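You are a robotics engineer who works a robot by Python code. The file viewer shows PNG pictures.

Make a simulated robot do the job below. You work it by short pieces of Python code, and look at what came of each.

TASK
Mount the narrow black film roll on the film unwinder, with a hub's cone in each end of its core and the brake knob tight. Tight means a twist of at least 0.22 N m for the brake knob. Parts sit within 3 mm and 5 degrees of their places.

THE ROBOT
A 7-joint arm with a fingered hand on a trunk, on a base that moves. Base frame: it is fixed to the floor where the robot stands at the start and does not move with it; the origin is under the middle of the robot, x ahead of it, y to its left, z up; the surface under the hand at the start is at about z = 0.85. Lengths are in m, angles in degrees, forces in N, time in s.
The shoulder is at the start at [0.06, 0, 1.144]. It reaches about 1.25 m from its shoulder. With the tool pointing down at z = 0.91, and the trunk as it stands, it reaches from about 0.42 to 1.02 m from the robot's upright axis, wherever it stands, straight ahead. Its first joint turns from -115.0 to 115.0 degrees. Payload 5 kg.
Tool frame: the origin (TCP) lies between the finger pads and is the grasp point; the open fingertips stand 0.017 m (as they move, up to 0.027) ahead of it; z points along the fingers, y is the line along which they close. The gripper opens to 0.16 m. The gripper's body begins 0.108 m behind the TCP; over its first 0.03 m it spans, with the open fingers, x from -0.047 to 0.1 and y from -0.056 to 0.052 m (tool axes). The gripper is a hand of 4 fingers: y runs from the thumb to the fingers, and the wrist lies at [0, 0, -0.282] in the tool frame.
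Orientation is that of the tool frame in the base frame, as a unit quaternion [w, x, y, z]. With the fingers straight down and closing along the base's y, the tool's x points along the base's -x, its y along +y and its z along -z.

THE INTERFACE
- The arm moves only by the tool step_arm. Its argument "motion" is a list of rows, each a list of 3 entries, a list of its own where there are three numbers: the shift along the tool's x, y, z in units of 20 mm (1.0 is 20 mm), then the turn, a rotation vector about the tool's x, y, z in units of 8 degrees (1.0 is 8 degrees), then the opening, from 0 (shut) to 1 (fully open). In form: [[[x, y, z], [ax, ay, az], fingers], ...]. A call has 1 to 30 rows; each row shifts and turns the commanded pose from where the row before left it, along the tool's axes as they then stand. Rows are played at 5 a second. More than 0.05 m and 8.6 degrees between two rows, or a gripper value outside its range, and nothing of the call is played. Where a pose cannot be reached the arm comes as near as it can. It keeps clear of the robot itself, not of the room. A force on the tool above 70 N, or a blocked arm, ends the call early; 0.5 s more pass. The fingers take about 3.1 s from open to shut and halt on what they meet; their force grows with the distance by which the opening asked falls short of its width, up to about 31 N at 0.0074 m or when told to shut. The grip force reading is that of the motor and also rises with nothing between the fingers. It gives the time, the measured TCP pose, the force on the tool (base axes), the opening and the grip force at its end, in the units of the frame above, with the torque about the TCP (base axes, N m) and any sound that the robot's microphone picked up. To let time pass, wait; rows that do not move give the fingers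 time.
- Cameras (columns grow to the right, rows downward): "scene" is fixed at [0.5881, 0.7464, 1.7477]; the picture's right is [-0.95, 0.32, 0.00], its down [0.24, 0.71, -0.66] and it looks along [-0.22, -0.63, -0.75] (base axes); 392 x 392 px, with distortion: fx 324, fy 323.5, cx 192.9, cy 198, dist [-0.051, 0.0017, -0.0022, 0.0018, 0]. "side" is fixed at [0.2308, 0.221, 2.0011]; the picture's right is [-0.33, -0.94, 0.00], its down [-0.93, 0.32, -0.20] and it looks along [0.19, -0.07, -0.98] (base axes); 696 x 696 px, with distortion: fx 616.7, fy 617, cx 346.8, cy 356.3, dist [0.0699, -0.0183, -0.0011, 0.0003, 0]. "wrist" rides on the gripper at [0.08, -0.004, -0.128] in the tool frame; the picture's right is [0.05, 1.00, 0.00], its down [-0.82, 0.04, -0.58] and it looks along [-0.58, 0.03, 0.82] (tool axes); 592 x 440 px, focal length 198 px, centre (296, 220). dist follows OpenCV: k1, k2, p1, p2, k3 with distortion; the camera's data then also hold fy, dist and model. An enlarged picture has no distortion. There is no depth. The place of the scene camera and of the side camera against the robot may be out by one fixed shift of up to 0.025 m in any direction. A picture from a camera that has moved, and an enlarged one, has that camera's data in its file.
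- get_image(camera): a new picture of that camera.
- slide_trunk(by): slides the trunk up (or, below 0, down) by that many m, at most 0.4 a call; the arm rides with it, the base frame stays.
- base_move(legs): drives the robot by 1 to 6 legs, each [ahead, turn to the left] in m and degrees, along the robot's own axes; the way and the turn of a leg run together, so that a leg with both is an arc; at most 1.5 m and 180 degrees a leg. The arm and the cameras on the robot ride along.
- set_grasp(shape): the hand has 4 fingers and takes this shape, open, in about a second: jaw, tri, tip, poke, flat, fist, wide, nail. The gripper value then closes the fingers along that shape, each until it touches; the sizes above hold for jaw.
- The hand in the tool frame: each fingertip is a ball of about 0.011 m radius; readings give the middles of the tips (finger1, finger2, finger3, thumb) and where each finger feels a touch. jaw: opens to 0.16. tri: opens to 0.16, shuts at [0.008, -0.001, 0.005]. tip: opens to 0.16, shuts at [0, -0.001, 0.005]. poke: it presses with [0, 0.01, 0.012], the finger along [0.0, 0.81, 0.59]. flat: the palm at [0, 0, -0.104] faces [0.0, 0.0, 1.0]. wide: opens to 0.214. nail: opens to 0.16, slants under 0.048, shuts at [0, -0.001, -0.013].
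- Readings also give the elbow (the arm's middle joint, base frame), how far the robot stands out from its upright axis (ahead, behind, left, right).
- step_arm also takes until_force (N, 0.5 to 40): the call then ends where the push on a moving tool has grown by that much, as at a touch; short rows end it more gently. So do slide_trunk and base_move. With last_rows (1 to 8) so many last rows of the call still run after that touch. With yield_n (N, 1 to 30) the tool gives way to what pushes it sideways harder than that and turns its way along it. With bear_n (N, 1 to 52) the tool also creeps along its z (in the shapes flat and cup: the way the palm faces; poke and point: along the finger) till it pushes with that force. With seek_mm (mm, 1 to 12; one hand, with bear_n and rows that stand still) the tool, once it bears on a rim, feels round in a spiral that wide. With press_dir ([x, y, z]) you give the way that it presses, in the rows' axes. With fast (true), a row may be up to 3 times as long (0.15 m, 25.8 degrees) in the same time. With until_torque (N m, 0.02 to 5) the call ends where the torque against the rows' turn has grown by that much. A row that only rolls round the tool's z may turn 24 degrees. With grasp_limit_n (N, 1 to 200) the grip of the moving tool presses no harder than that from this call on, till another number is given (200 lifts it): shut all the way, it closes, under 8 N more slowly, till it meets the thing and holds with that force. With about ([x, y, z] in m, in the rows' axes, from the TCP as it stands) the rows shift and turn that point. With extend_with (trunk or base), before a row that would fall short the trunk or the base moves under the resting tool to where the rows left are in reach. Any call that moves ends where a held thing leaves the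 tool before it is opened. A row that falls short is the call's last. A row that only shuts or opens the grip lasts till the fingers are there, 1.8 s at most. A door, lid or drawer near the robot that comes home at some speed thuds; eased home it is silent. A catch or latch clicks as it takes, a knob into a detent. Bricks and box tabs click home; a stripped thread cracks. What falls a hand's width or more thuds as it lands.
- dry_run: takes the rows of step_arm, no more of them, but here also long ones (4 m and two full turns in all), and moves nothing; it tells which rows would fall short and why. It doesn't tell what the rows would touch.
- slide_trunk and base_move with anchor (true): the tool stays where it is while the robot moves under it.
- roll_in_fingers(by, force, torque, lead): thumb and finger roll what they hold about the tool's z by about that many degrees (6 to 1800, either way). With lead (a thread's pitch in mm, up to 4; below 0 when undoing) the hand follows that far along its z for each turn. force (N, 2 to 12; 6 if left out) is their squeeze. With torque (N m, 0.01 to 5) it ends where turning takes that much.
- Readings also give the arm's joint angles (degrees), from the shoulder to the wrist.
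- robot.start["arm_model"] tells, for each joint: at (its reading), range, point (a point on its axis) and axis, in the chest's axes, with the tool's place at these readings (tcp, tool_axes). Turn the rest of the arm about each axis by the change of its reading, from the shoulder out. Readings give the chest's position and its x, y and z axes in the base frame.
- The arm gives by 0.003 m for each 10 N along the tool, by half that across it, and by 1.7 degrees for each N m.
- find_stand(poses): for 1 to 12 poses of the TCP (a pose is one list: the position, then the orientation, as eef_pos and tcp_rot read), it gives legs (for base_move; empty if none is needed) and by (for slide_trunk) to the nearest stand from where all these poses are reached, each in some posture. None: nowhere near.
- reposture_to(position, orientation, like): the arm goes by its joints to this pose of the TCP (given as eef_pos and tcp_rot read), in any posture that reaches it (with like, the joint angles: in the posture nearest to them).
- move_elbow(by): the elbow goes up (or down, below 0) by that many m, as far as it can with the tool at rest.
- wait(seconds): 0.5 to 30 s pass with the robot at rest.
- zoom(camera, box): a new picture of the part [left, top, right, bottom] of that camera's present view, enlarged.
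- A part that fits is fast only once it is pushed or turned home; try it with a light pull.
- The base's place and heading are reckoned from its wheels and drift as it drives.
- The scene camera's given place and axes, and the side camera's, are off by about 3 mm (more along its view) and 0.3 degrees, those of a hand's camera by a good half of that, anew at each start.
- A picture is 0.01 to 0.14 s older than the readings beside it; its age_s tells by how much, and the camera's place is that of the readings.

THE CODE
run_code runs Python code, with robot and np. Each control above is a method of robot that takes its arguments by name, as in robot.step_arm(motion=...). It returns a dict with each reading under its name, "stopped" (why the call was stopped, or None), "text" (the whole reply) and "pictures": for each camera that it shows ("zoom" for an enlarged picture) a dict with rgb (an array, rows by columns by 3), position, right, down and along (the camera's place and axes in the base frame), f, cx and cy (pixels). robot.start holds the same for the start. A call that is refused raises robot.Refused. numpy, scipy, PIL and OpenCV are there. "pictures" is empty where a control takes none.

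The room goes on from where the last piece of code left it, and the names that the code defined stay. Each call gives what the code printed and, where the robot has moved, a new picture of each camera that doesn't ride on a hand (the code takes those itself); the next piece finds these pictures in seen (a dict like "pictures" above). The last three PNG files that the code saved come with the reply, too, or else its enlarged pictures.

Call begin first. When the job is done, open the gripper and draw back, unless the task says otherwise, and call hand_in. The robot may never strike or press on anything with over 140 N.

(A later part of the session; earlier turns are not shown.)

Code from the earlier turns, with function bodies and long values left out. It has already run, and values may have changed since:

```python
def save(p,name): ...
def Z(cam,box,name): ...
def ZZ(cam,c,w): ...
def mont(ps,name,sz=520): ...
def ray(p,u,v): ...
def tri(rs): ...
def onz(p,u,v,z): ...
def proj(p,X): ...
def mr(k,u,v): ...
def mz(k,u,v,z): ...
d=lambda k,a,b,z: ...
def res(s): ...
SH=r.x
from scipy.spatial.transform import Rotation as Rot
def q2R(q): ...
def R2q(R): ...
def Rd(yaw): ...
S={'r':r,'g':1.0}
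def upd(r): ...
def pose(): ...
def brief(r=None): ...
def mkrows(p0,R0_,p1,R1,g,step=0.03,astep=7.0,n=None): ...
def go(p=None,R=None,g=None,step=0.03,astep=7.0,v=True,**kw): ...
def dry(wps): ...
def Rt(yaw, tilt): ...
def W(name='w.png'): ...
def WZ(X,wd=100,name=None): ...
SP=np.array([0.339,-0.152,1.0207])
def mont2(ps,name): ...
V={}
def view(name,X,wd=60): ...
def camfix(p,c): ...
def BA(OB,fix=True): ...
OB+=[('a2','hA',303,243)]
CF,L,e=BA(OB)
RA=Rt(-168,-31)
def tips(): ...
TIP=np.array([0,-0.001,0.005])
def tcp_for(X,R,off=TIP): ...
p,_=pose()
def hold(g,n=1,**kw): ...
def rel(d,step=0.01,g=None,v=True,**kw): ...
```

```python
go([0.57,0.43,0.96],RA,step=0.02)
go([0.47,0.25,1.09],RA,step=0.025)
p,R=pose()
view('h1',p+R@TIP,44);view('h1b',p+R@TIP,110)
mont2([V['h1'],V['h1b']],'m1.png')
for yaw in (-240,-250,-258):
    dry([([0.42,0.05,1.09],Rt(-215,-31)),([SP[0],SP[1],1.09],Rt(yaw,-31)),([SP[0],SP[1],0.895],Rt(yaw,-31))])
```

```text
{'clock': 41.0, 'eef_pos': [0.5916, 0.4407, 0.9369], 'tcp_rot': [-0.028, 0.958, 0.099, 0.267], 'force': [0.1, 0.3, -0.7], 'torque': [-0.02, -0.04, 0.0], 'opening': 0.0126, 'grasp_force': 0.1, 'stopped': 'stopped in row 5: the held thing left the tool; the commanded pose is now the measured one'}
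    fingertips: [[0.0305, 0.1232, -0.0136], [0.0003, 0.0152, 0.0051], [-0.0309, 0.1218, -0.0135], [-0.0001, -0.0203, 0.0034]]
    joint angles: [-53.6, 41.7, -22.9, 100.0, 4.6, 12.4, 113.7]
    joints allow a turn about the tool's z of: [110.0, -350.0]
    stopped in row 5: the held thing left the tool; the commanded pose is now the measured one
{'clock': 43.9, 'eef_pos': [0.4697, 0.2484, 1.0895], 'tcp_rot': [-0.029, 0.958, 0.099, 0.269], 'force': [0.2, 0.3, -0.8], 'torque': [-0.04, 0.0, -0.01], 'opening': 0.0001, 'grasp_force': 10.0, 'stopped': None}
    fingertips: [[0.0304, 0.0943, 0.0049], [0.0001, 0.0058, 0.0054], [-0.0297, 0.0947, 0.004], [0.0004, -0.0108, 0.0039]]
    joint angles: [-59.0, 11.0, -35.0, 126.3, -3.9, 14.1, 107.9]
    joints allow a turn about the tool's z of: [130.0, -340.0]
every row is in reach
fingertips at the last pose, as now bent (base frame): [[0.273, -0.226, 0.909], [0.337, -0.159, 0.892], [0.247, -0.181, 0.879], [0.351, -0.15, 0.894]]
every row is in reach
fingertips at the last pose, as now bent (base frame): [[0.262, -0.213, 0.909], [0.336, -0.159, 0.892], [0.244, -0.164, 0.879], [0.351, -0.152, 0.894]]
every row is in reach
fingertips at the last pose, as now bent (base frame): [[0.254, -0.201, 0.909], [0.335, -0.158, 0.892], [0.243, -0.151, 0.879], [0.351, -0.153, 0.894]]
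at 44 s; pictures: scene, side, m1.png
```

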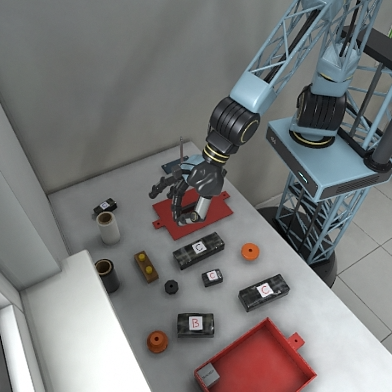

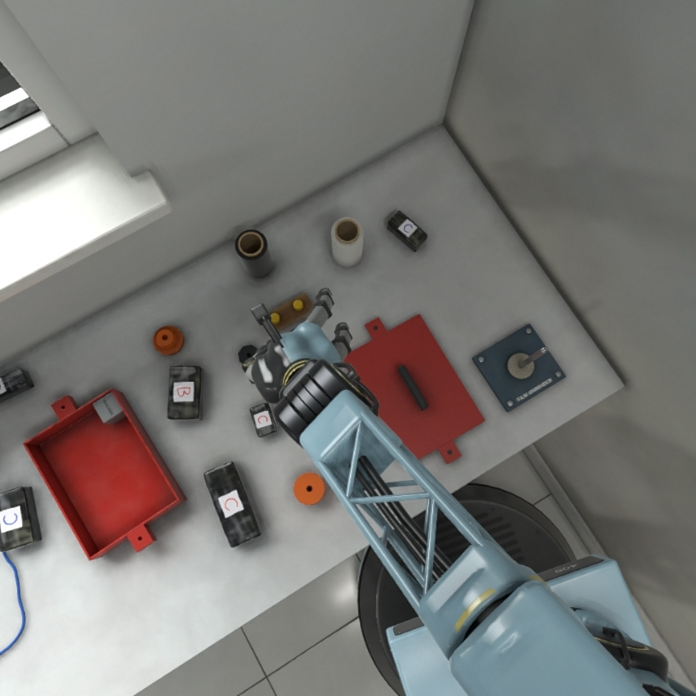

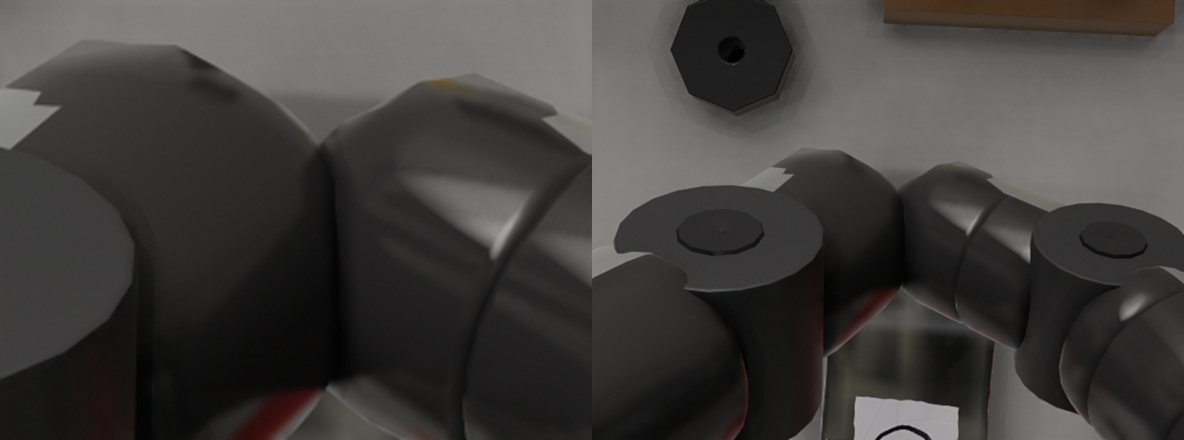

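```python
class Stop(Exception): pass
_go=go
def go(*a,ok=False,**k):
    r=_go(*a,**k)
    if r['stopped'] and not ok and not any(x in k for x in('until_force','until_torque','bear_n')): raise Stop(r['stopped'])
    return r
S['g']=0.35
go([0.45,0.30,1.2],Rt(-110,-49),astep=8)
p,R=pose();print(R)
def SZ(cam,X,wd):
    u,v=proj(seen[cam],np.array(X)-SH);return ZZ(cam,(float(u),float(v)),wd)
ims=[]
for shp in ('tip','nail'):
    upd(robot.set_grasp(shape=shp))
    for g in (0.35,0.21):
        hold(g,1);hold(g,2)
        ims.append(SZ('scene',p+R@[0,0,-0.01],70))
mont(ims,'m1.png')
```

```text
{'clock': 46.9, 'eef_pos': [0.4505, 0.2995, 1.2012], 'tcp_rot': [-0.239, 0.746, 0.522, 0.338], 'force': [-0.3, 0.0, -0.3], 'torque': [-0.01, -0.01, -0.02], 'opening': 0.0562, 'grasp_force': 0.0, 'stopped': None}
    fingertips: [[0.0303, 0.124, -0.0147], [0.0, 0.0376, 0.0056], [-0.0291, 0.1253, -0.0156], [0.0003, -0.0415, 0.0033]]
    joint angles: [-14.5, 6.2, -2.9, 121.7, 67.0, 44.6, -15.9]
    joints allow a turn about the tool's z of: [190.0, -150.0]
[[ 0.2268  0.94    0.2547]
 [ 0.617  -0.341   0.7092]
 [ 0.7535 -0.0037 -0.6574]]
{'clock': 49.9, 'eef_pos': [0.4503, 0.2995, 1.2012], 'tcp_rot': [-0.239, 0.745, 0.523, 0.338], 'force': [0.3, 0.2, -0.2], 'torque': [0.0, 0.0, -0.02], 'opening': 0.0558, 'grasp_force': 0.1, 'stopped': None}
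    mean force: [0.09, -0.04, 0.2]
    fingertips: [[0.0304, 0.1236, -0.0139], [-0.0003, 0.0368, 0.0074], [-0.0291, 0.1253, -0.0156], [0.0002, -0.0423, 0.0033]]
    joint angles: [-14.5, 6.2, -2.9, 121.7, 67.0, 44.6, -15.9]
    joints allow a turn about the tool's z of: [190.0, -150.0]
{'clock': 50.4, 'eef_pos': [0.4503, 0.2995, 1.2012], 'tcp_rot': [-0.239, 0.745, 0.523, 0.338], 'force': [-0.6, 0.4, -0.1], 'torque': [0.02, 0.01, 0.03], 'opening': 0.056, 'grasp_force': 0.0, 'stopped': None}
    mean force: [0.38, 0.11, -0.15]
    fingertips: [[0.0299, 0.1238, -0.0146], [0.0003, 0.038, 0.0067], [-0.0306, 0.1235, -0.0142], [0.0009, -0.0411, 0.0039]]
    joint angles: [-14.5, 6.2, -2.9, 121.7, 67.0, 44.6, -15.9]
    joints allow a turn about the tool's z of: [190.0, -150.0]
{'clock': 51.9, 'eef_pos': [0.4503, 0.2995, 1.2012], 'tcp_rot': [-0.239, 0.745, 0.523, 0.338], 'force': [0.7, -0.7, -0.5], 'torque': [0.0, -0.03, 0.04], 'opening': 0.0326, 'grasp_force': 0.0, 'stopped': None}
    mean force: [-0.08, -0.12, -0.08]
    fingertips: [[0.0297, 0.1254, -0.0151], [0.0003, 0.0259, 0.0063], [-0.0302, 0.121, -0.0107], [-0.0002, -0.0298, 0.0039]]
    joint angles: [-14.5, 6.2, -2.9, 121.7, 67.0, 44.6, -15.9]
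    joints allow a turn about the tool's z of: [190.0, -150.0]
{'clock': 52.5, 'eef_pos': [0.4503, 0.2995, 1.2012], 'tcp_rot': [-0.239, 0.745, 0.523, 0.338], 'force': [-0.8, 0.4, 0.7], 'torque': [-0.02, -0.03, 0.02], 'opening': 0.0326, 'grasp_force': 0.0, 'stopped': None}
    mean force: [-0.2, -0.27, -0.14]
    fingertips: [[0.0297, 0.1254, -0.0151], [0.0009, 0.0268, 0.006], [-0.0302, 0.121, -0.0107], [-0.0002, -0.0298, 0.0039]]
    joint angles: [-14.5, 6.2, -2.9, 121.7, 67.0, 44.6, -15.9]
    joints allow a turn about the tool's z of: [190.0, -150.0]
{'clock': 56.1, 'eef_pos': [0.4503, 0.2995, 1.2012], 'tcp_rot': [-0.239, 0.745, 0.523, 0.338], 'force': [-0.6, -0.1, -0.4], 'torque': [0.01, 0.04, 0.01], 'opening': 0.057, 'grasp_force': 0.1, 'stopped': None}
    mean force: [-0.03, 0.05, 0.05]
    fingertips: [[0.0302, 0.1237, -0.0142], [-0.0008, 0.0358, -0.0071], [-0.0298, 0.1223, -0.0129], [0.0004, -0.0401, -0.0046]]
    joint angles: [-14.5, 6.2, -2.9, 121.7, 67.0, 44.6, -15.9]
    joints allow a turn about the tool's z of: [190.0, -150.0]
{'clock': 56.7, 'eef_pos': [0.4503, 0.2995, 1.2012], 'tcp_rot': [-0.239, 0.745, 0.523, 0.338], 'force': [-0.4, -0.2, 0.1], 'torque': [-0.02, -0.02, 0.0], 'opening': 0.0558, 'grasp_force': 0.0, 'stopped': None}
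    mean force: [0.25, 0.23, 0.05]
    fingertips: [[0.0299, 0.1251, -0.0147], [0.0006, 0.0389, -0.0057], [-0.0296, 0.1237, -0.0143], [-0.0009, -0.0397, -0.008]]
    joint angles: [-14.5, 6.2, -2.9, 121.7, 67.0, 44.6, -15.9]
    joints allow a turn about the tool's z of: [190.0, -150.0]
{'clock': 58.4, 'eef_pos': [0.4503, 0.2995, 1.2012], 'tcp_rot': [-0.239, 0.745, 0.523, 0.338], 'force': [-0.3, -0.6, -0.4], 'torque': [0.04, -0.03, -0.03], 'opening': 0.0338, 'grasp_force': 0.1, 'stopped': None}
    mean force: [0.2, -0.01, 0.0]
    fingertips: [[0.0296, 0.1224, -0.0118], [0.0005, 0.0255, -0.0116], [-0.0296, 0.1237, -0.0143], [0.0007, -0.03, -0.0139]]
    joint angles: [-14.5, 6.2, -2.9, 121.7, 67.0, 44.6, -15.9]
    joints allow a turn about the tool's z of: [190.0, -150.0]
{'clock': 59.0, 'eef_pos': [0.4503, 0.2995, 1.2012], 'tcp_rot': [-0.239, 0.745, 0.523, 0.338], 'force': [-0.5, -0.4, 0.1], 'torque': [-0.01, 0.01, 0.01], 'opening': 0.0337, 'grasp_force': 0.0, 'stopped': None}
    mean force: [-0.25, 0.01, 0.05]
    fingertips: [[0.0295, 0.1247, -0.0157], [0.0003, 0.0269, -0.0114], [-0.0296, 0.1237, -0.0143], [-0.0002, -0.03, -0.0137]]
    joint angles: [-14.5, 6.2, -2.9, 121.7, 67.0, 44.6, -15.9]
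    joints allow a turn about the tool's z of: [190.0, -150.0]
at 59 s; pictures: scene, side, m1.png
```

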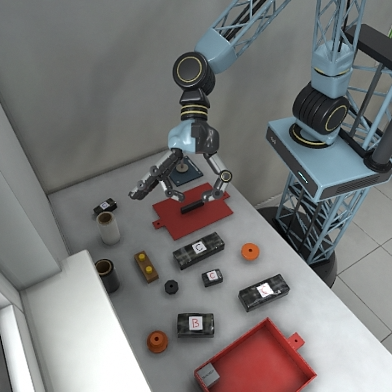

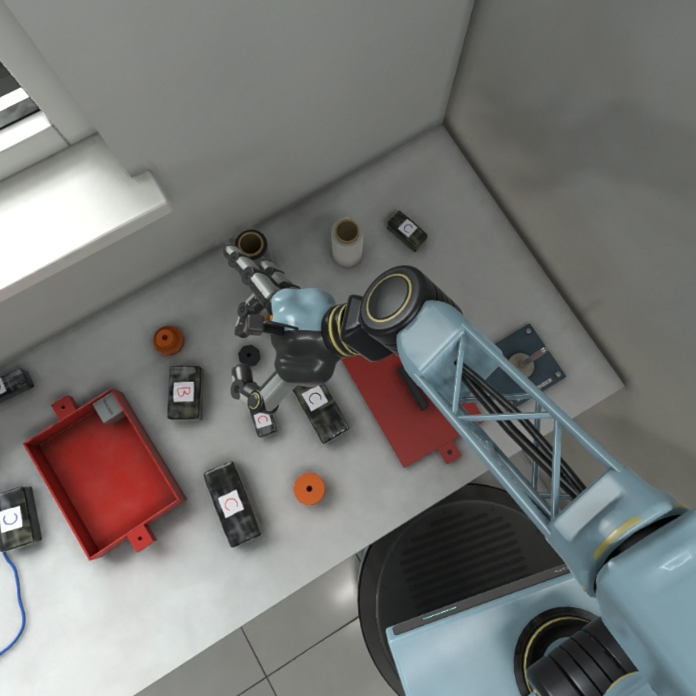

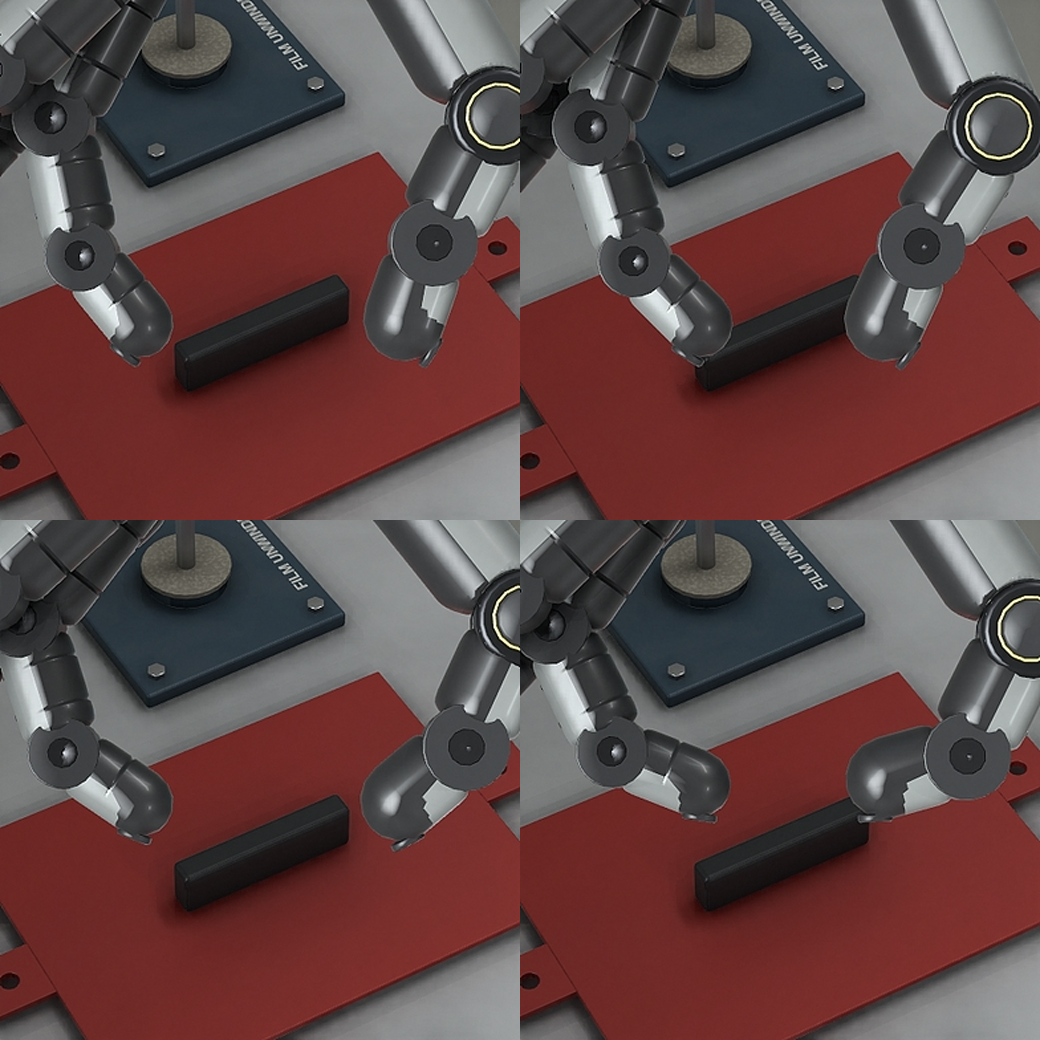

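```python
upd(robot.set_grasp(shape='tip'));S['g']=1.0
HA2=onz(seen['side'],164.5,337.5,0.8856)+SH;print(HA2)
go([0.5,0.38,1.06],RA,g=0.4,astep=8,v=False)
go([HA2[0]-0.003,HA2[1],0.93],RA,step=0.025)
view('b1',HA2,110);save(V['b1'],'z1.png')
```

```text
[0.6048 0.4541 0.8804]
{'clock': 64.5, 'eef_pos': [0.6017, 0.4524, 0.9285], 'tcp_rot': [-0.027, 0.958, 0.1, 0.267], 'force': [-0.9, -0.3, 0.1], 'torque': [-0.01, 0.0, 0.0], 'opening': 0.0645, 'grasp_force': 0.0, 'stopped': None}
    fingertips: [[0.0295, 0.1247, -0.0157], [0.0004, 0.0428, 0.0057], [-0.0295, 0.1221, -0.0133], [0.0008, -0.0449, 0.0037]]
    joint angles: [-57.7, 45.3, -29.0, 97.2, 22.4, 14.2, 99.0]
    joints allow a turn about the tool's z of: [110.0, -350.0]
at 65 s; pictures: scene, side, z1.png
```

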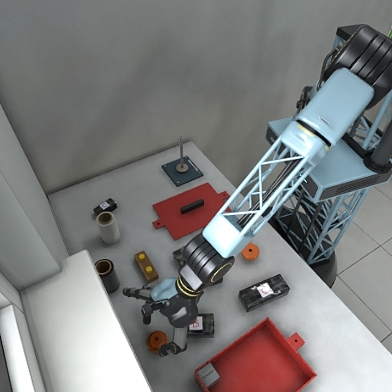

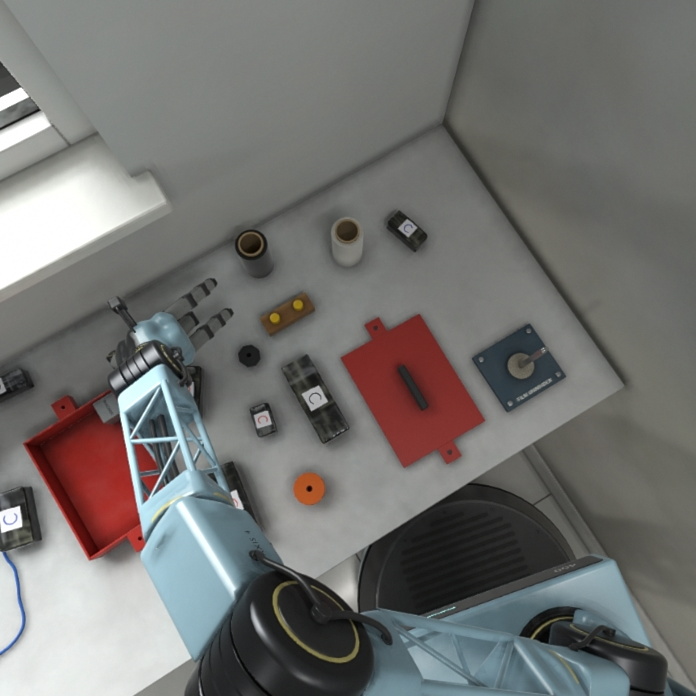

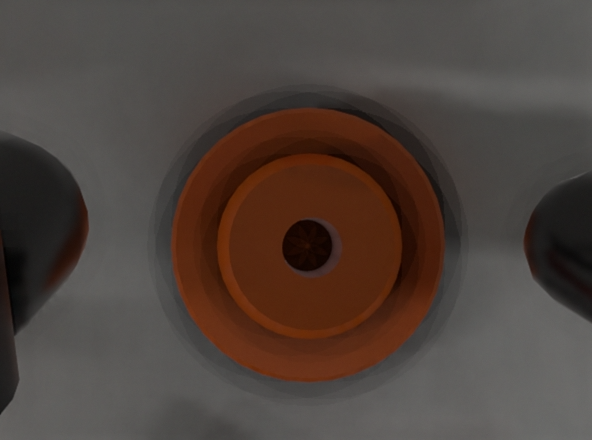

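```python
def IH(wd=130,c=(298,207)):
    h=wd*440/592
    z=robot.zoom(camera='wrist',box=[c[0]-wd/2,c[1]-h/2,c[0]+wd/2,c[1]+h/2])['pictures']['zoom']
    z['tp'],z['tR']=pose();return z
def cz(z,u,v,h): return onz(camfix(z,CF),u,v,h)
HA2=cz(V['b1'],311,246,0.880);print(HA2)
go(tcp_for([HA2[0],HA2[1],0.89],RA),RA,g=0.29,step=0.01,v=False)
p,_=pose()
go([p[0],p[1],0.8825],RA,step=0.003,until_force=3)
i0=IH();save(i0,'z1.png')
```

```text
[0.6026 0.4524 0.88  ]
{'clock': 67.5, 'eef_pos': [0.6008, 0.4509, 0.8831], 'tcp_rot': [-0.027, 0.958, 0.101, 0.266], 'force': [-0.3, 0.2, 0.0], 'torque': [-0.03, 0.01, 0.02], 'opening': 0.046, 'grasp_force': 0.0, 'stopped': None}
    fingertips: [[0.0303, 0.1223, -0.0125], [0.0001, 0.0338, 0.008], [-0.0303, 0.1227, -0.0117], [-0.0004, -0.0354, 0.0043]]
    joint angles: [-55.9, 48.2, -26.3, 97.8, 23.6, 10.2, 98.1]
    joints allow a turn about the tool's z of: [110.0, -350.0]
at 68 s; pictures: scene, side, z1.png
```

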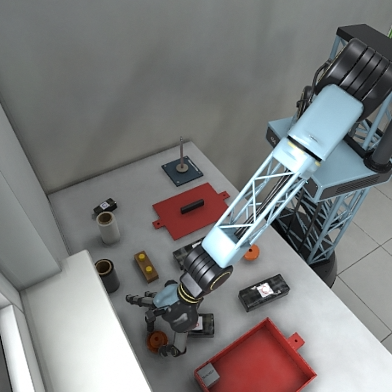

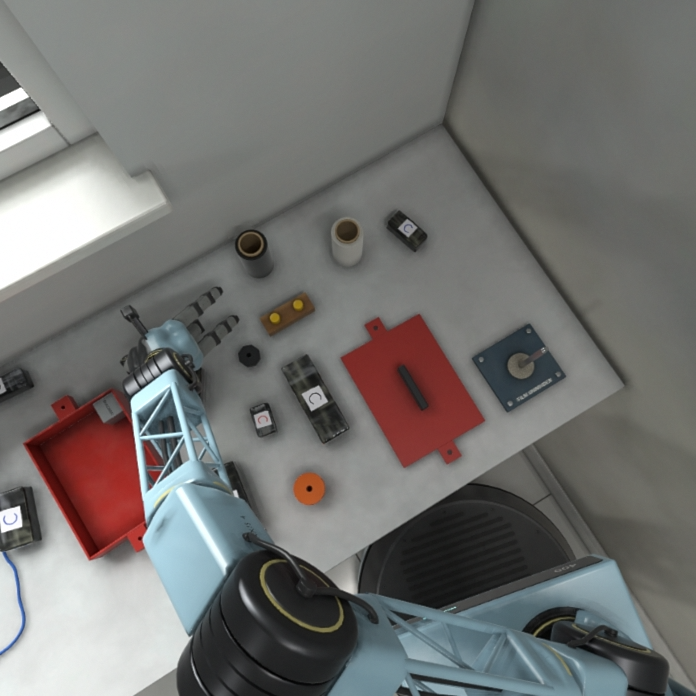

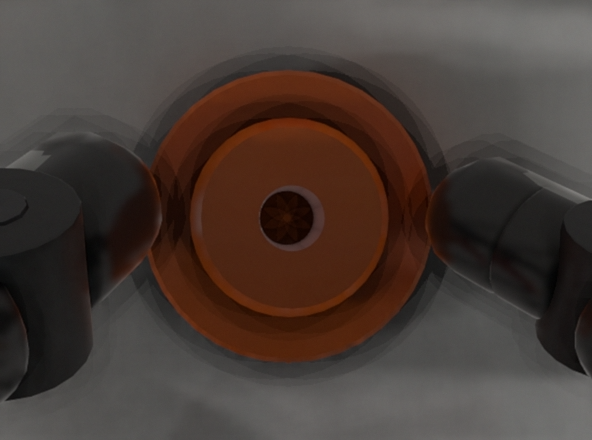

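```python
def roll(R,deg):
    y=R[:,1].copy();y[2]=0;y/=np.linalg.norm(y)
    ax=np.cross(y,[0,0,1.])   # +deg lifts the +y (finger) side
    return Rot.from_rotvec(ax*np.radians(deg)).as_matrix()@R
RA2=roll(RA,3);print(RA2[:,1])
p,R=pose()
go(p+[0,0.0008,-0.002],RA2,step=0.003,v=False)
hold(0.0,3,grasp_limit_n=4)
i1=IH()
rel([0,0,0.005],step=0.0025)
i2=IH()
upd(robot.wait(seconds=3));brief();i3=IH()
upd(robot.wait(seconds=6));brief();i4=IH()
mont2([i1,i2,i3,i4],'m1.png')
```

```text
[ 0.2076 -0.9768  0.0523]
{'clock': 70.2, 'eef_pos': [0.5995, 0.4519, 0.8818], 'tcp_rot': [-0.007, 0.957, 0.106, 0.269], 'force': [-0.2, -0.1, 0.5], 'torque': [0.01, 0.01, -0.02], 'opening': 0.0326, 'grasp_force': 3.5, 'stopped': None}
    mean force: [0.11, -0.39, -0.02]
    fingertips: [[0.0295, 0.1131, -0.0044], [0.0001, 0.026, 0.0065], [-0.0293, 0.1069, -0.0029], [0.0005, -0.0278, 0.0035]]
    touch: [-, [-0.0028, 0.0156, 0.0063], -, [-0.0031, -0.018, 0.0044]]
    joint angles: [-58.9, 49.7, -29.8, 96.9, 23.1, 11.8, 99.6]
    joints allow a turn about the tool's z of: [110.0, -350.0]
{'clock': 71.2, 'eef_pos': [0.6003, 0.4509, 0.8851], 'tcp_rot': [-0.007, 0.957, 0.106, 0.269], 'force': [0.8, 0.3, 0.0], 'torque': [-0.03, 0.01, 0.0], 'opening': 0.0326, 'grasp_force': 3.9, 'stopped': None}
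    fingertips: [[0.0301, 0.1108, -0.0029], [0.0001, 0.026, 0.0065], [-0.0301, 0.1052, -0.0007], [0.0005, -0.0278, 0.0035]]
    touch: [-, [-0.0037, 0.0156, 0.0061], -, [-0.0027, -0.0175, 0.0047]]
    joint angles: [-59.1, 49.4, -30.0, 97.0, 23.0, 12.1, 99.5]
    joints allow a turn about the tool's z of: [110.0, -350.0]
{'clock': 74.2, 'eef_pos': [0.6003, 0.451, 0.8847], 'tcp_rot': [-0.007, 0.957, 0.106, 0.269], 'force': [-0.4, 0.1, -0.7], 'torque': [0.01, -0.01, 0.02], 'opening': 0.0326, 'grasp_force': 3.9, 'stopped': None}
    mean force: [0.03, -0.14, -0.44]
    fingertips: [[0.0301, 0.1108, -0.0029], [0.0001, 0.026, 0.0065], [-0.0301, 0.1052, -0.0007], [0.0005, -0.0278, 0.0035]]
    touch: [-, [-0.0028, 0.0162, 0.0051], -, [-0.0031, -0.0179, 0.0056]]
    joint angles: [-59.1, 49.4, -30.0, 97.0, 23.0, 12.1, 99.5]
{'clock': 80.2, 'eef_pos': [0.6003, 0.451, 0.8847], 'tcp_rot': [-0.007, 0.957, 0.106, 0.269], 'force': [0.2, -0.8, -0.5], 'torque': [0.0, -0.02, 0.01], 'opening': 0.0326, 'grasp_force': 3.9, 'stopped': None}
    mean force: [0.08, -0.01, -0.45]
    fingertips: [[0.0301, 0.1108, -0.0029], [0.0001, 0.026, 0.0065], [-0.0301, 0.1052, -0.0007], [0.0005, -0.0278, 0.0035]]
    touch: [-, [-0.0027, 0.0157, 0.0055], -, [-0.0031, -0.0181, 0.0052]]
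    joint angles: [-59.1, 49.4, -30.0, 97.0, 23.0, 12.1, 99.5]
at 80 s; pictures: scene, side, m1.png
```

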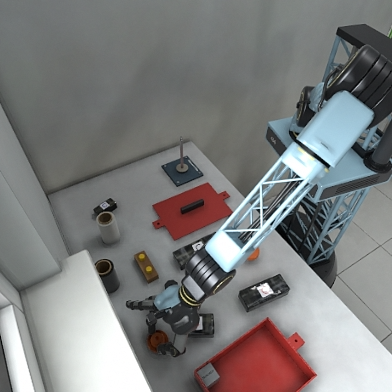

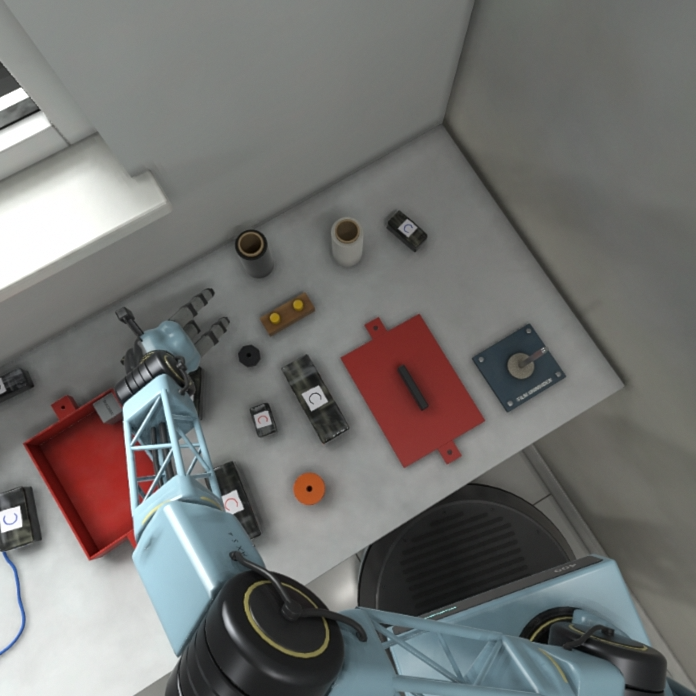

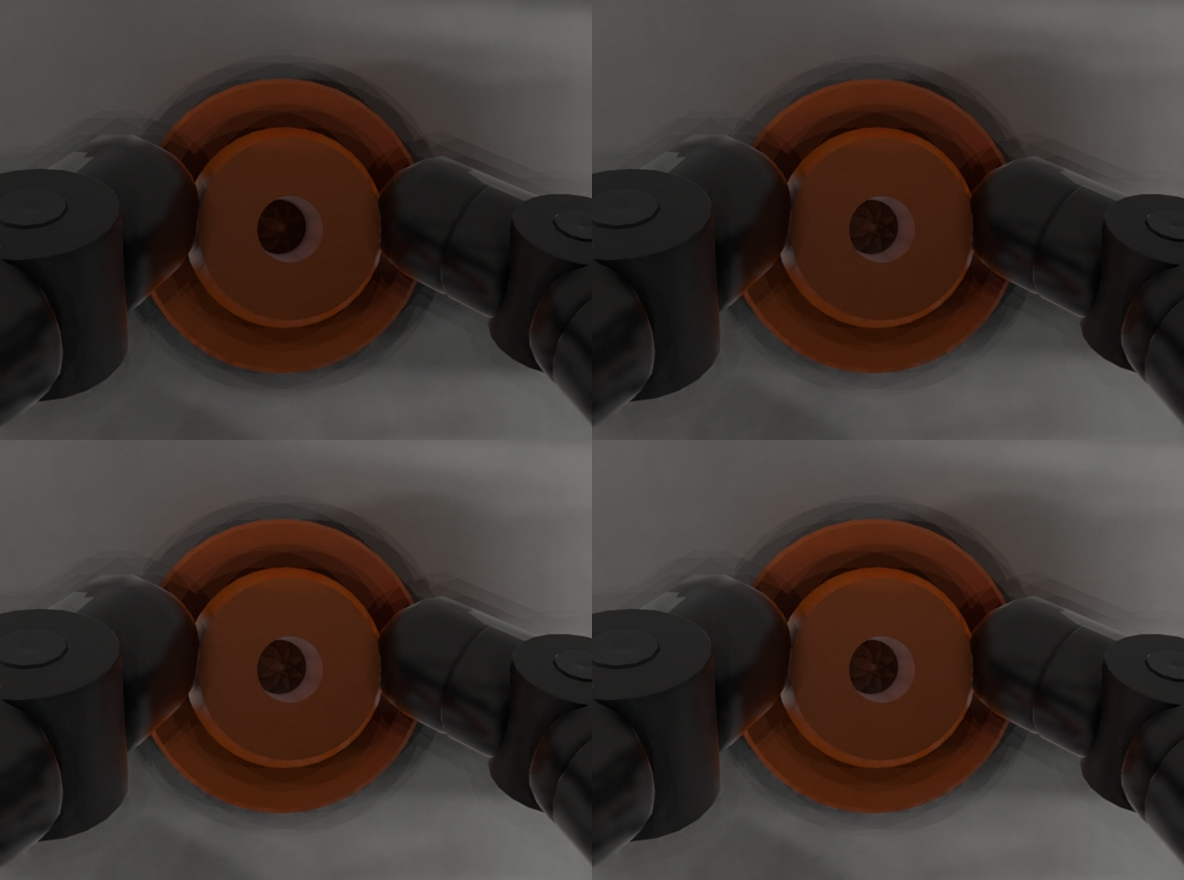

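```python
rel([0,0,-0.0045],step=0.002,v=False)
hold(0.26,2)
rel([-0.0025,-0.0005,-0.001],step=0.003)
j0=IH()
hold(0.0,3,grasp_limit_n=5)
j1=IH()
rel([0,0,0.006],step=0.0025)
j2=IH()
rel([0.0,-0.02,0.0],step=0.01,v=False);rel([0.0,0.02,0.0],step=0.02)
j3=IH()
mont2([j0,j1,j2,j3],'m1.png')
```

```text
{'clock': 82.9, 'eef_pos': [0.5998, 0.4508, 0.8819], 'tcp_rot': [-0.007, 0.957, 0.106, 0.269], 'force': [-0.4, 0.1, 0.6], 'torque': [-0.01, 0.04, -0.01], 'opening': 0.0426, 'grasp_force': 0.2, 'stopped': None}
    mean force: [-0.35, -0.12, 0.35]
    fingertips: [[0.0302, 0.1204, -0.0111], [0.0001, 0.0309, 0.0056], [-0.0301, 0.1243, -0.014], [-0.0003, -0.0333, 0.0047]]
    joint angles: [-58.9, 49.7, -29.8, 96.9, 23.2, 11.7, 99.5]
    joints allow a turn about the tool's z of: [110.0, -350.0]
{'clock': 83.5, 'eef_pos': [0.597, 0.4511, 0.8809], 'tcp_rot': [-0.007, 0.957, 0.106, 0.269], 'force': [0.4, -0.5, 0.3], 'torque': [0.02, 0.04, 0.02], 'opening': 0.0432, 'grasp_force': 0.0, 'stopped': None}
    fingertips: [[0.0297, 0.1252, -0.0153], [0.0001, 0.0309, 0.0056], [-0.0301, 0.1218, -0.0127], [-0.0003, -0.0333, 0.0047]]
    joint angles: [-59.1, 49.6, -29.8, 97.3, 23.2, 11.5, 99.5]
    joints allow a turn about the tool's z of: [110.0, -350.0]
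{'clock': 85.2, 'eef_pos': [0.597, 0.451, 0.8809], 'tcp_rot': [-0.007, 0.957, 0.106, 0.269], 'force': [0.8, -0.4, -0.2], 'torque': [-0.05, -0.02, 0.02], 'opening': 0.033, 'grasp_force': 5.1, 'stopped': None}
    mean force: [0.13, -0.03, 0.31]
    fingertips: [[0.03, 0.1059, -0.0011], [-0.0001, 0.0274, 0.0058], [-0.0303, 0.1076, -0.0007], [0.0008, -0.029, 0.0035]]
    touch: [-, [-0.006, 0.0254, 0.0186], -, [-0.0026, -0.0196, 0.0066]]
    joint angles: [-59.1, 49.6, -29.8, 97.3, 23.2, 11.5, 99.5]
    joints allow a turn about the tool's z of: [110.0, -350.0]
{'clock': 86.1, 'eef_pos': [0.5981, 0.4502, 0.8863], 'tcp_rot': [-0.007, 0.957, 0.106, 0.269], 'force': [0.3, -0.5, -0.5], 'torque': [-0.03, -0.02, 0.01], 'opening': 0.0312, 'grasp_force': 5.4, 'stopped': None}
    fingertips: [[0.0305, 0.1005, 0.0021], [0.0002, 0.0245, 0.006], [-0.0304, 0.1093, -0.0029], [0.0002, -0.0277, 0.0037]]
    touch: [-, [-0.0018, 0.0176, 0.0061], -, [-0.0012, -0.0173, 0.0056]]
    joint angles: [-59.2, 49.2, -30.1, 97.4, 23.1, 11.8, 99.5]
    joints allow a turn about the tool's z of: [110.0, -350.0]
{'clock': 88.0, 'eef_pos': [0.5983, 0.4509, 0.8871], 'tcp_rot': [-0.007, 0.957, 0.106, 0.269], 'force': [0.5, 0.4, 0.2], 'torque': [0.03, 0.05, 0.02], 'opening': 0.031, 'grasp_force': 4.9, 'stopped': None}
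    fingertips: [[0.0305, 0.1005, 0.0021], [0.0002, 0.0245, 0.006], [-0.0304, 0.1093, -0.0029], [0.0006, -0.0266, 0.0034]]
    touch: [-, [-0.0021, 0.0171, 0.0073], -, [-0.0006, -0.0172, 0.0055]]
    joint angles: [-59.3, 49.2, -30.2, 97.4, 23.4, 12.0, 99.3]
    joints allow a turn about the tool's z of: [110.0, -350.0]
at 88 s; pictures: scene, side, m1.png
```

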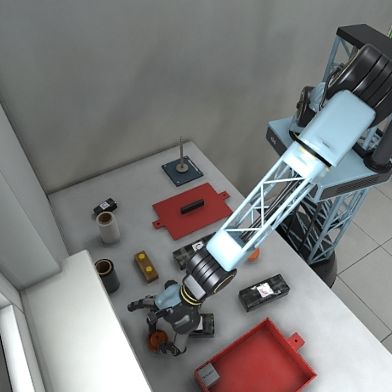

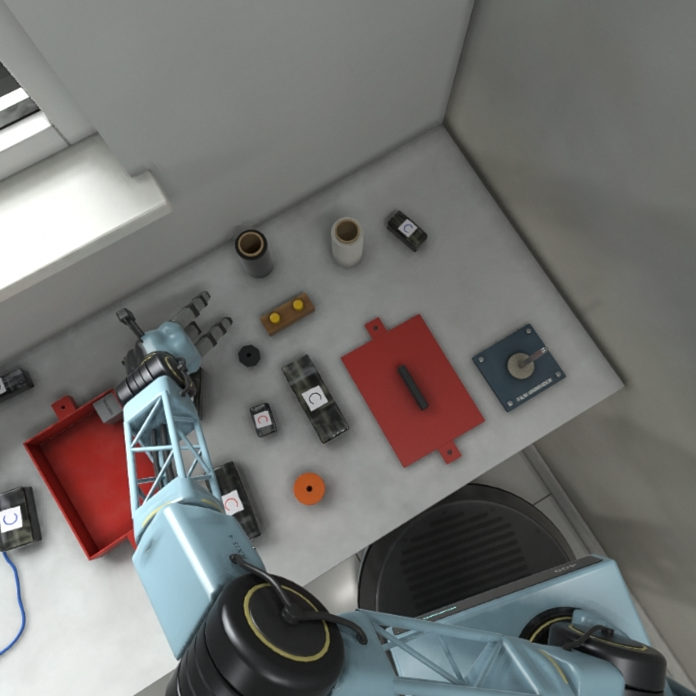

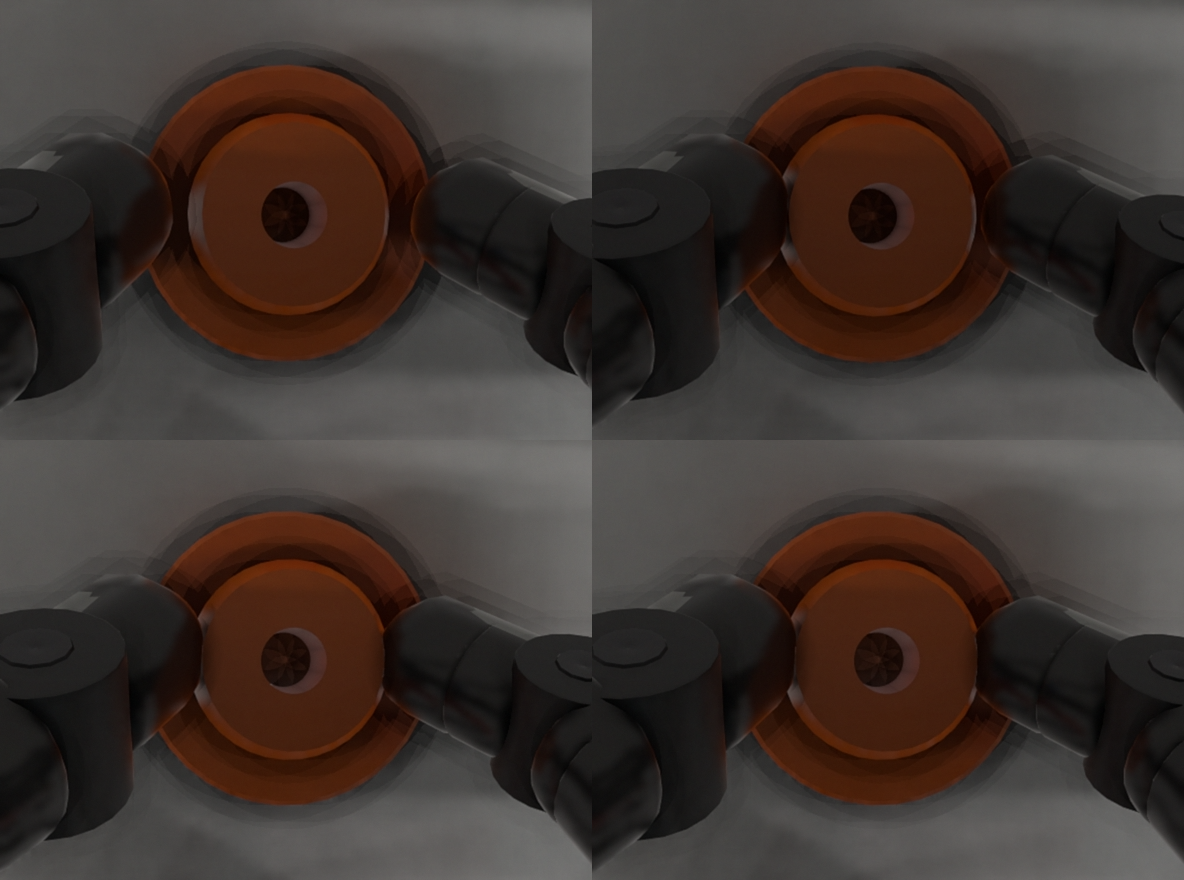

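```python
def gos(p,R=None,vmax=0.012,amax=4.0,v=True,ok=False,**kw):
    p0,Rc=pose();p=np.array(p,float);R=Rc if R is None else R
    rv=Rot.from_matrix(Rc.T@R).as_rotvec()
    n=max(2,np.linalg.norm(p-p0)/vmax,np.degrees(np.linalg.norm(rv))/amax)
    parts=int(np.ceil((n+3)/30));n=int(np.ceil(n/parts))+3
    w=np.minimum(1,np.minimum(np.arange(1,n+1),np.arange(n,0,-1))/4.);w=w/w.sum()/parts
    Rk=Rc.copy()
    for _ in range(parts):
        rows=[]
        for wi in w:
            rows.append([[float(x) for x in Rk.T@((p-p0)*wi)/0.02],[float(x) for x in np.degrees(rv*wi)/8],float(S['g'])])
            Rk=Rk@Rot.from_rotvec(rv*wi).as_matrix()
        r=upd(robot.step_arm(motion=rows[:30],**kw))
        if len(rows)>30 and not r['stopped']: r=upd(robot.step_arm(motion=rows[30:],**kw))
        if r['stopped']:
            brief(r)
            if ok:return r
            raise Stop(r['stopped'])
    if v:brief(r)
    return r
def RH(yaw): return roll(Rt(yaw,-31),3)
gos([0.597,0.44,0.935],RH(-168),vmax=0.008)
k1=IH()
gos([0.47,0.22,0.945],RH(-185))
k2=IH()
mont2([k1,k2],'m1.png')
```

```text
{'clock': 90.3, 'eef_pos': [0.5955, 0.4387, 0.9348], 'tcp_rot': [-0.003, 0.958, 0.108, 0.267], 'force': [-0.4, -1.0, -1.2], 'torque': [0.01, 0.04, -0.01], 'opening': 0.031, 'grasp_force': 5.7, 'stopped': None}
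    fingertips: [[0.0305, 0.1005, 0.0021], [0.0002, 0.0245, 0.006], [-0.0304, 0.1093, -0.0029], [0.0006, -0.0266, 0.0034]]
    touch: [-, [-0.0022, 0.0175, 0.0068], -, [-0.0012, -0.0168, 0.006]]
    joint angles: [-61.0, 45.3, -33.1, 98.3, 22.2, 15.6, 98.8]
    joints allow a turn about the tool's z of: [110.0, -340.0]
{'clock': 95.8, 'eef_pos': [0.4712, 0.2216, 0.9464], 'tcp_rot': [0.039, 0.962, -0.031, 0.267], 'force': [0.5, 0.1, -0.4], 'torque': [0.01, 0.0, 0.02], 'opening': 0.031, 'grasp_force': 5.2, 'stopped': None}
    fingertips: [[0.0305, 0.1005, 0.0021], [0.0002, 0.0245, 0.006], [-0.0304, 0.1093, -0.0029], [0.0006, -0.0266, 0.0034]]
    touch: [-, [-0.0026, 0.0169, 0.0061], -, [-0.001, -0.0179, 0.0063]]
    joint angles: [-67.9, 32.2, -44.6, 128.9, 25.4, 3.1, 101.4]
    joints allow a turn about the tool's z of: [120.0, -360.0]
at 96 s; pictures: scene, side, m1.png
```

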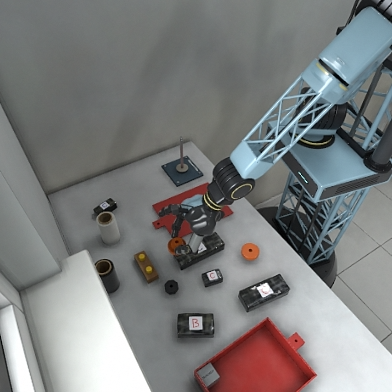

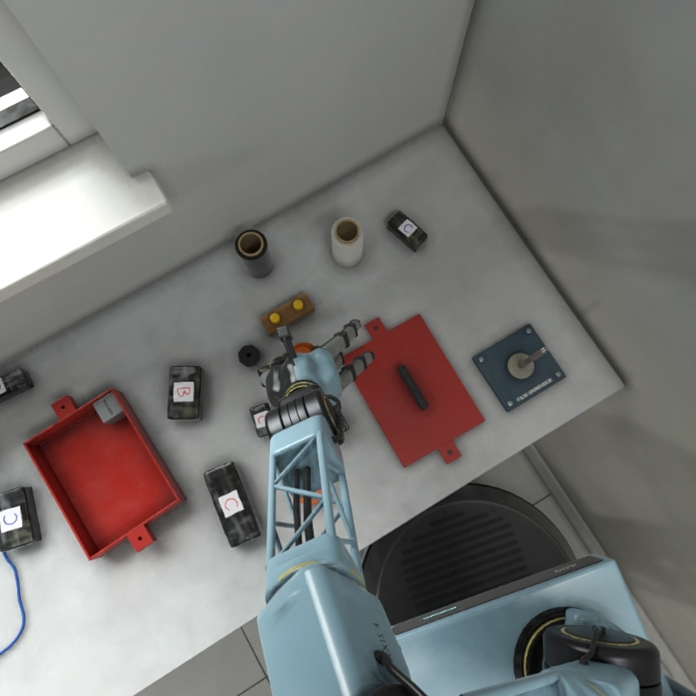

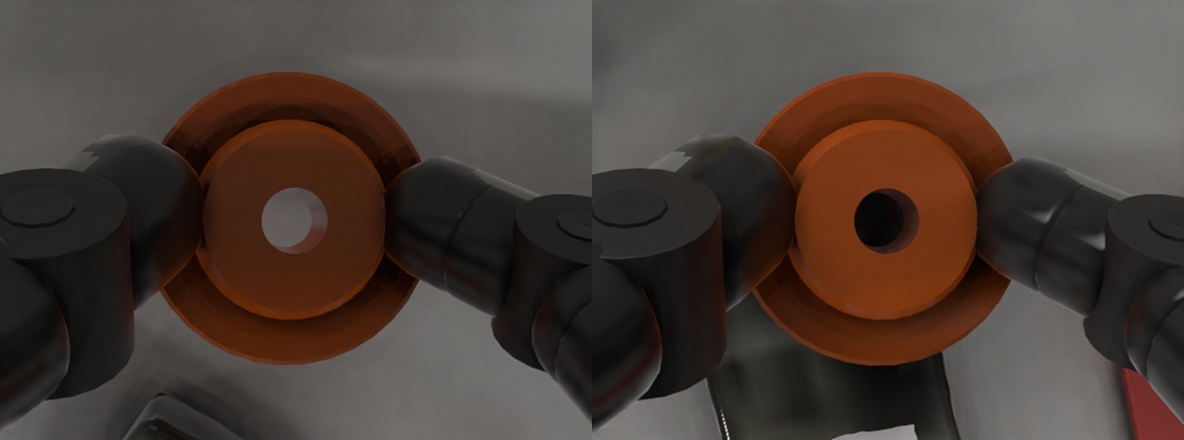

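```python
SPX=np.array([0.3389,-0.1549])
dry([([0.44,0.06,1.07],RH(-225)),([*SPX,1.07],RH(-250)),([*SPX,0.90],RH(-250))])
gos([0.44,0.06,1.07],RH(-225),amax=3)
k1=IH()
gos([*SPX,1.075],RH(-250),amax=3)
k2=IH();k3=IH(44)
mont2([k1,k2,k3,W()],'m1.png')
```

```text
every row is in reach
fingertips at the last pose, as now bent (base frame): [[0.254, -0.214, 0.917], [0.315, -0.166, 0.894], [0.226, -0.167, 0.89], [0.364, -0.148, 0.893]]
{'clock': 100.4, 'eef_pos': [0.4397, 0.0604, 1.0689], 'tcp_rot': [0.125, 0.891, -0.366, 0.237], 'force': [-0.4, -0.1, 0.5], 'torque': [-0.01, 0.05, -0.04], 'opening': 0.031, 'grasp_force': 5.0, 'stopped': None}
    fingertips: [[0.0305, 0.1005, 0.0021], [0.0002, 0.0245, 0.006], [-0.0304, 0.1093, -0.0029], [0.0006, -0.0266, 0.0034]]
    touch: [-, [-0.0022, 0.0174, 0.0053], -, [-0.0012, -0.0175, 0.0063]]
    joint angles: [-86.6, 39.7, -84.2, 127.4, 24.9, 32.0, 125.5]
    joints allow a turn about the tool's z of: [80.0, -360.0]
{'clock': 105.3, 'eef_pos': [0.3393, -0.1568, 1.0754], 'tcp_rot': [0.174, 0.795, -0.544, 0.205], 'force': [0.2, -0.8, -0.8], 'torque': [0.0, -0.02, 0.04], 'opening': 0.031, 'grasp_force': 5.0, 'stopped': None}
    fingertips: [[0.0305, 0.1005, 0.0021], [0.0002, 0.0245, 0.006], [-0.0304, 0.1093, -0.0029], [0.0006, -0.0266, 0.0034]]
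    touch: [-, [-0.0028, 0.017, 0.0055], -, [-0.0011, -0.0169, 0.0065]]
    joint angles: [-74.2, 38.0, -94.6, 136.8, 22.9, 30.3, 125.1]
    joints allow a turn about the tool's z of: [90.0, -360.0]
at 105 s; pictures: scene, side, w.png, m1.png
```

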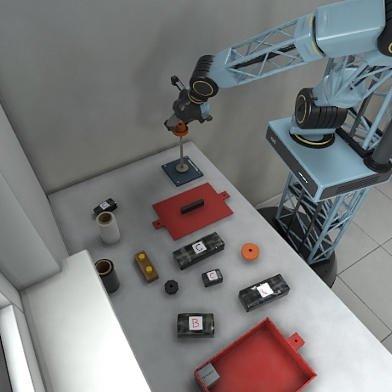

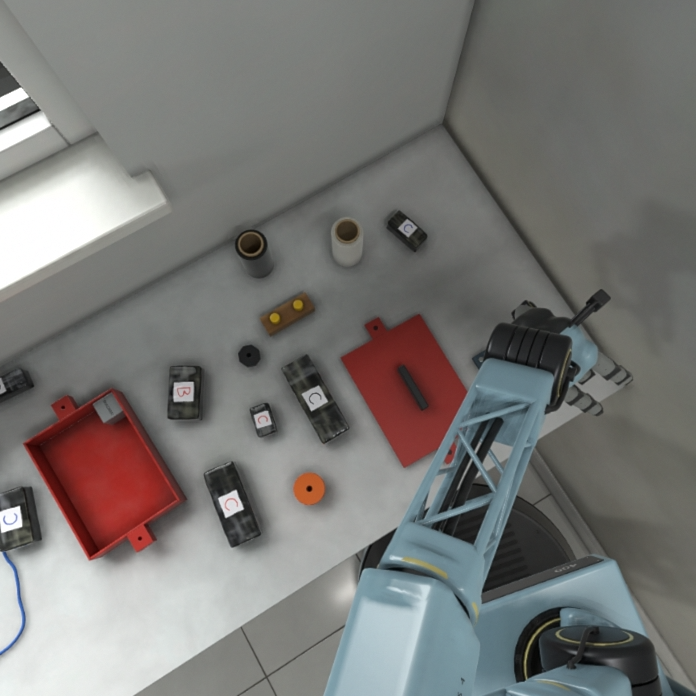

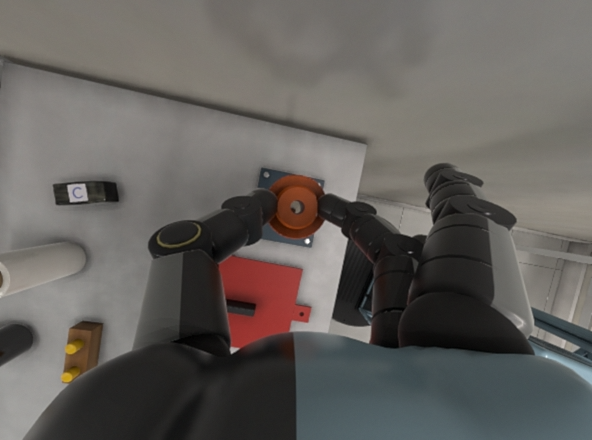

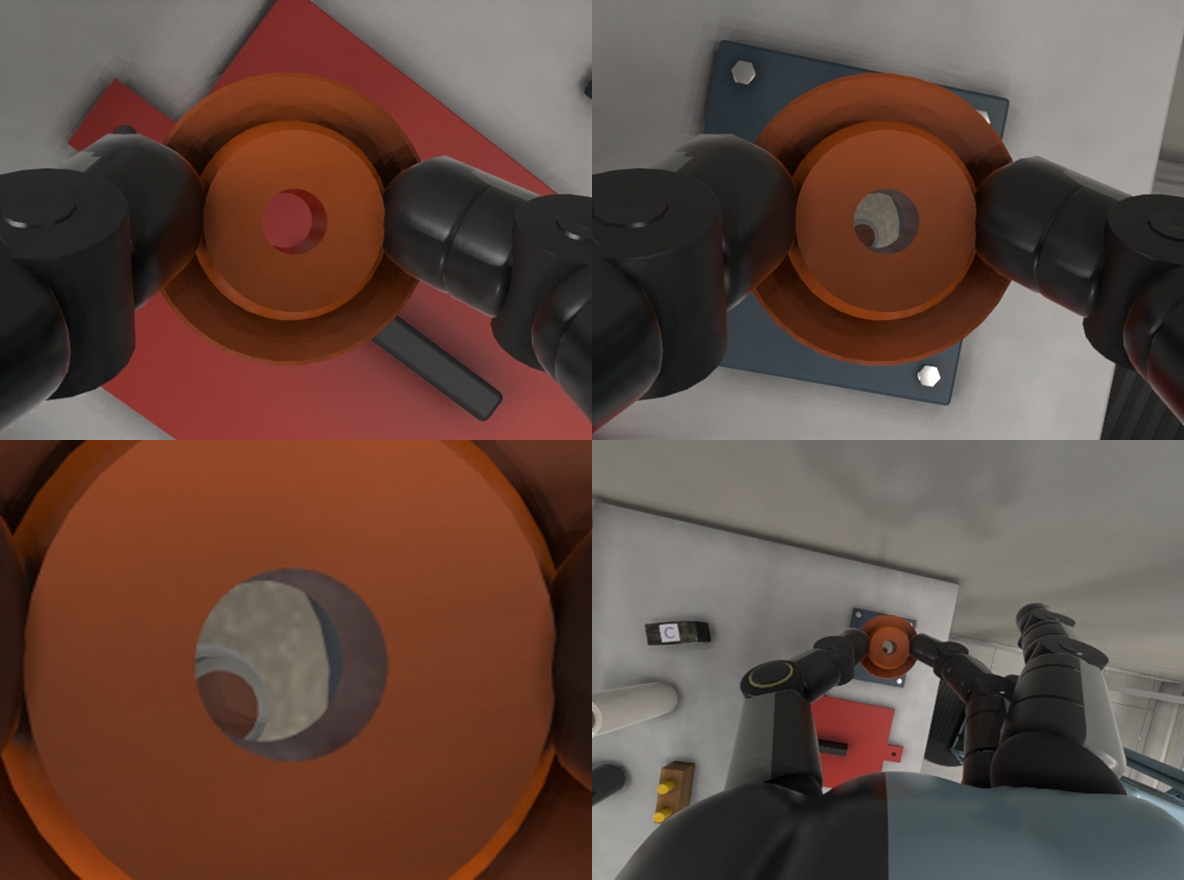

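```python
print(S['r']['elbow'],S['r']['trunk travel left (down, up)'])
p,R=pose()
ztop=p[2]-0.0015
ht=cz(k3,291,224.5,ztop);hb=cz(k3,261,221,ztop-0.030);st=cz(k3,212,272,1.019)
print(ht,hb,st)
d=np.array([*SPX,0])-hb;d[2]=0;print(d)
gos(p+d+[0,0,-0.016],R,vmax=0.004)
k3=IH(36);k2=IH()
mont2([k3,k2],'m1.png')
```

```text
[0.0266, 0.283, 1.5379] [-0.499, 0.491]
[ 0.3409 -0.1599  1.0739] [ 0.3404 -0.16    1.0439] [ 0.3406 -0.1554  1.019 ]
[-0.0015  0.0051  0.    ]
{'clock': 107.3, 'eef_pos': [0.3393, -0.1509, 1.0606], 'tcp_rot': [0.175, 0.794, -0.544, 0.206], 'force': [-0.1, 0.2, -0.7], 'torque': [-0.01, 0.0, 0.01], 'opening': 0.031, 'grasp_force': 4.7, 'stopped': None}
    fingertips: [[0.0305, 0.1005, 0.0021], [0.0002, 0.0245, 0.006], [-0.0304, 0.1093, -0.0029], [0.0006, -0.0266, 0.0034]]
    touch: [-, [-0.002, 0.0168, 0.0057], -, [-0.0006, -0.0171, 0.0052]]
    joint angles: [-73.4, 38.4, -92.3, 137.8, 24.2, 28.5, 125.4]
    joints allow a turn about the tool's z of: [90.0, -360.0]
at 107 s; pictures: scene, side, m1.png
```

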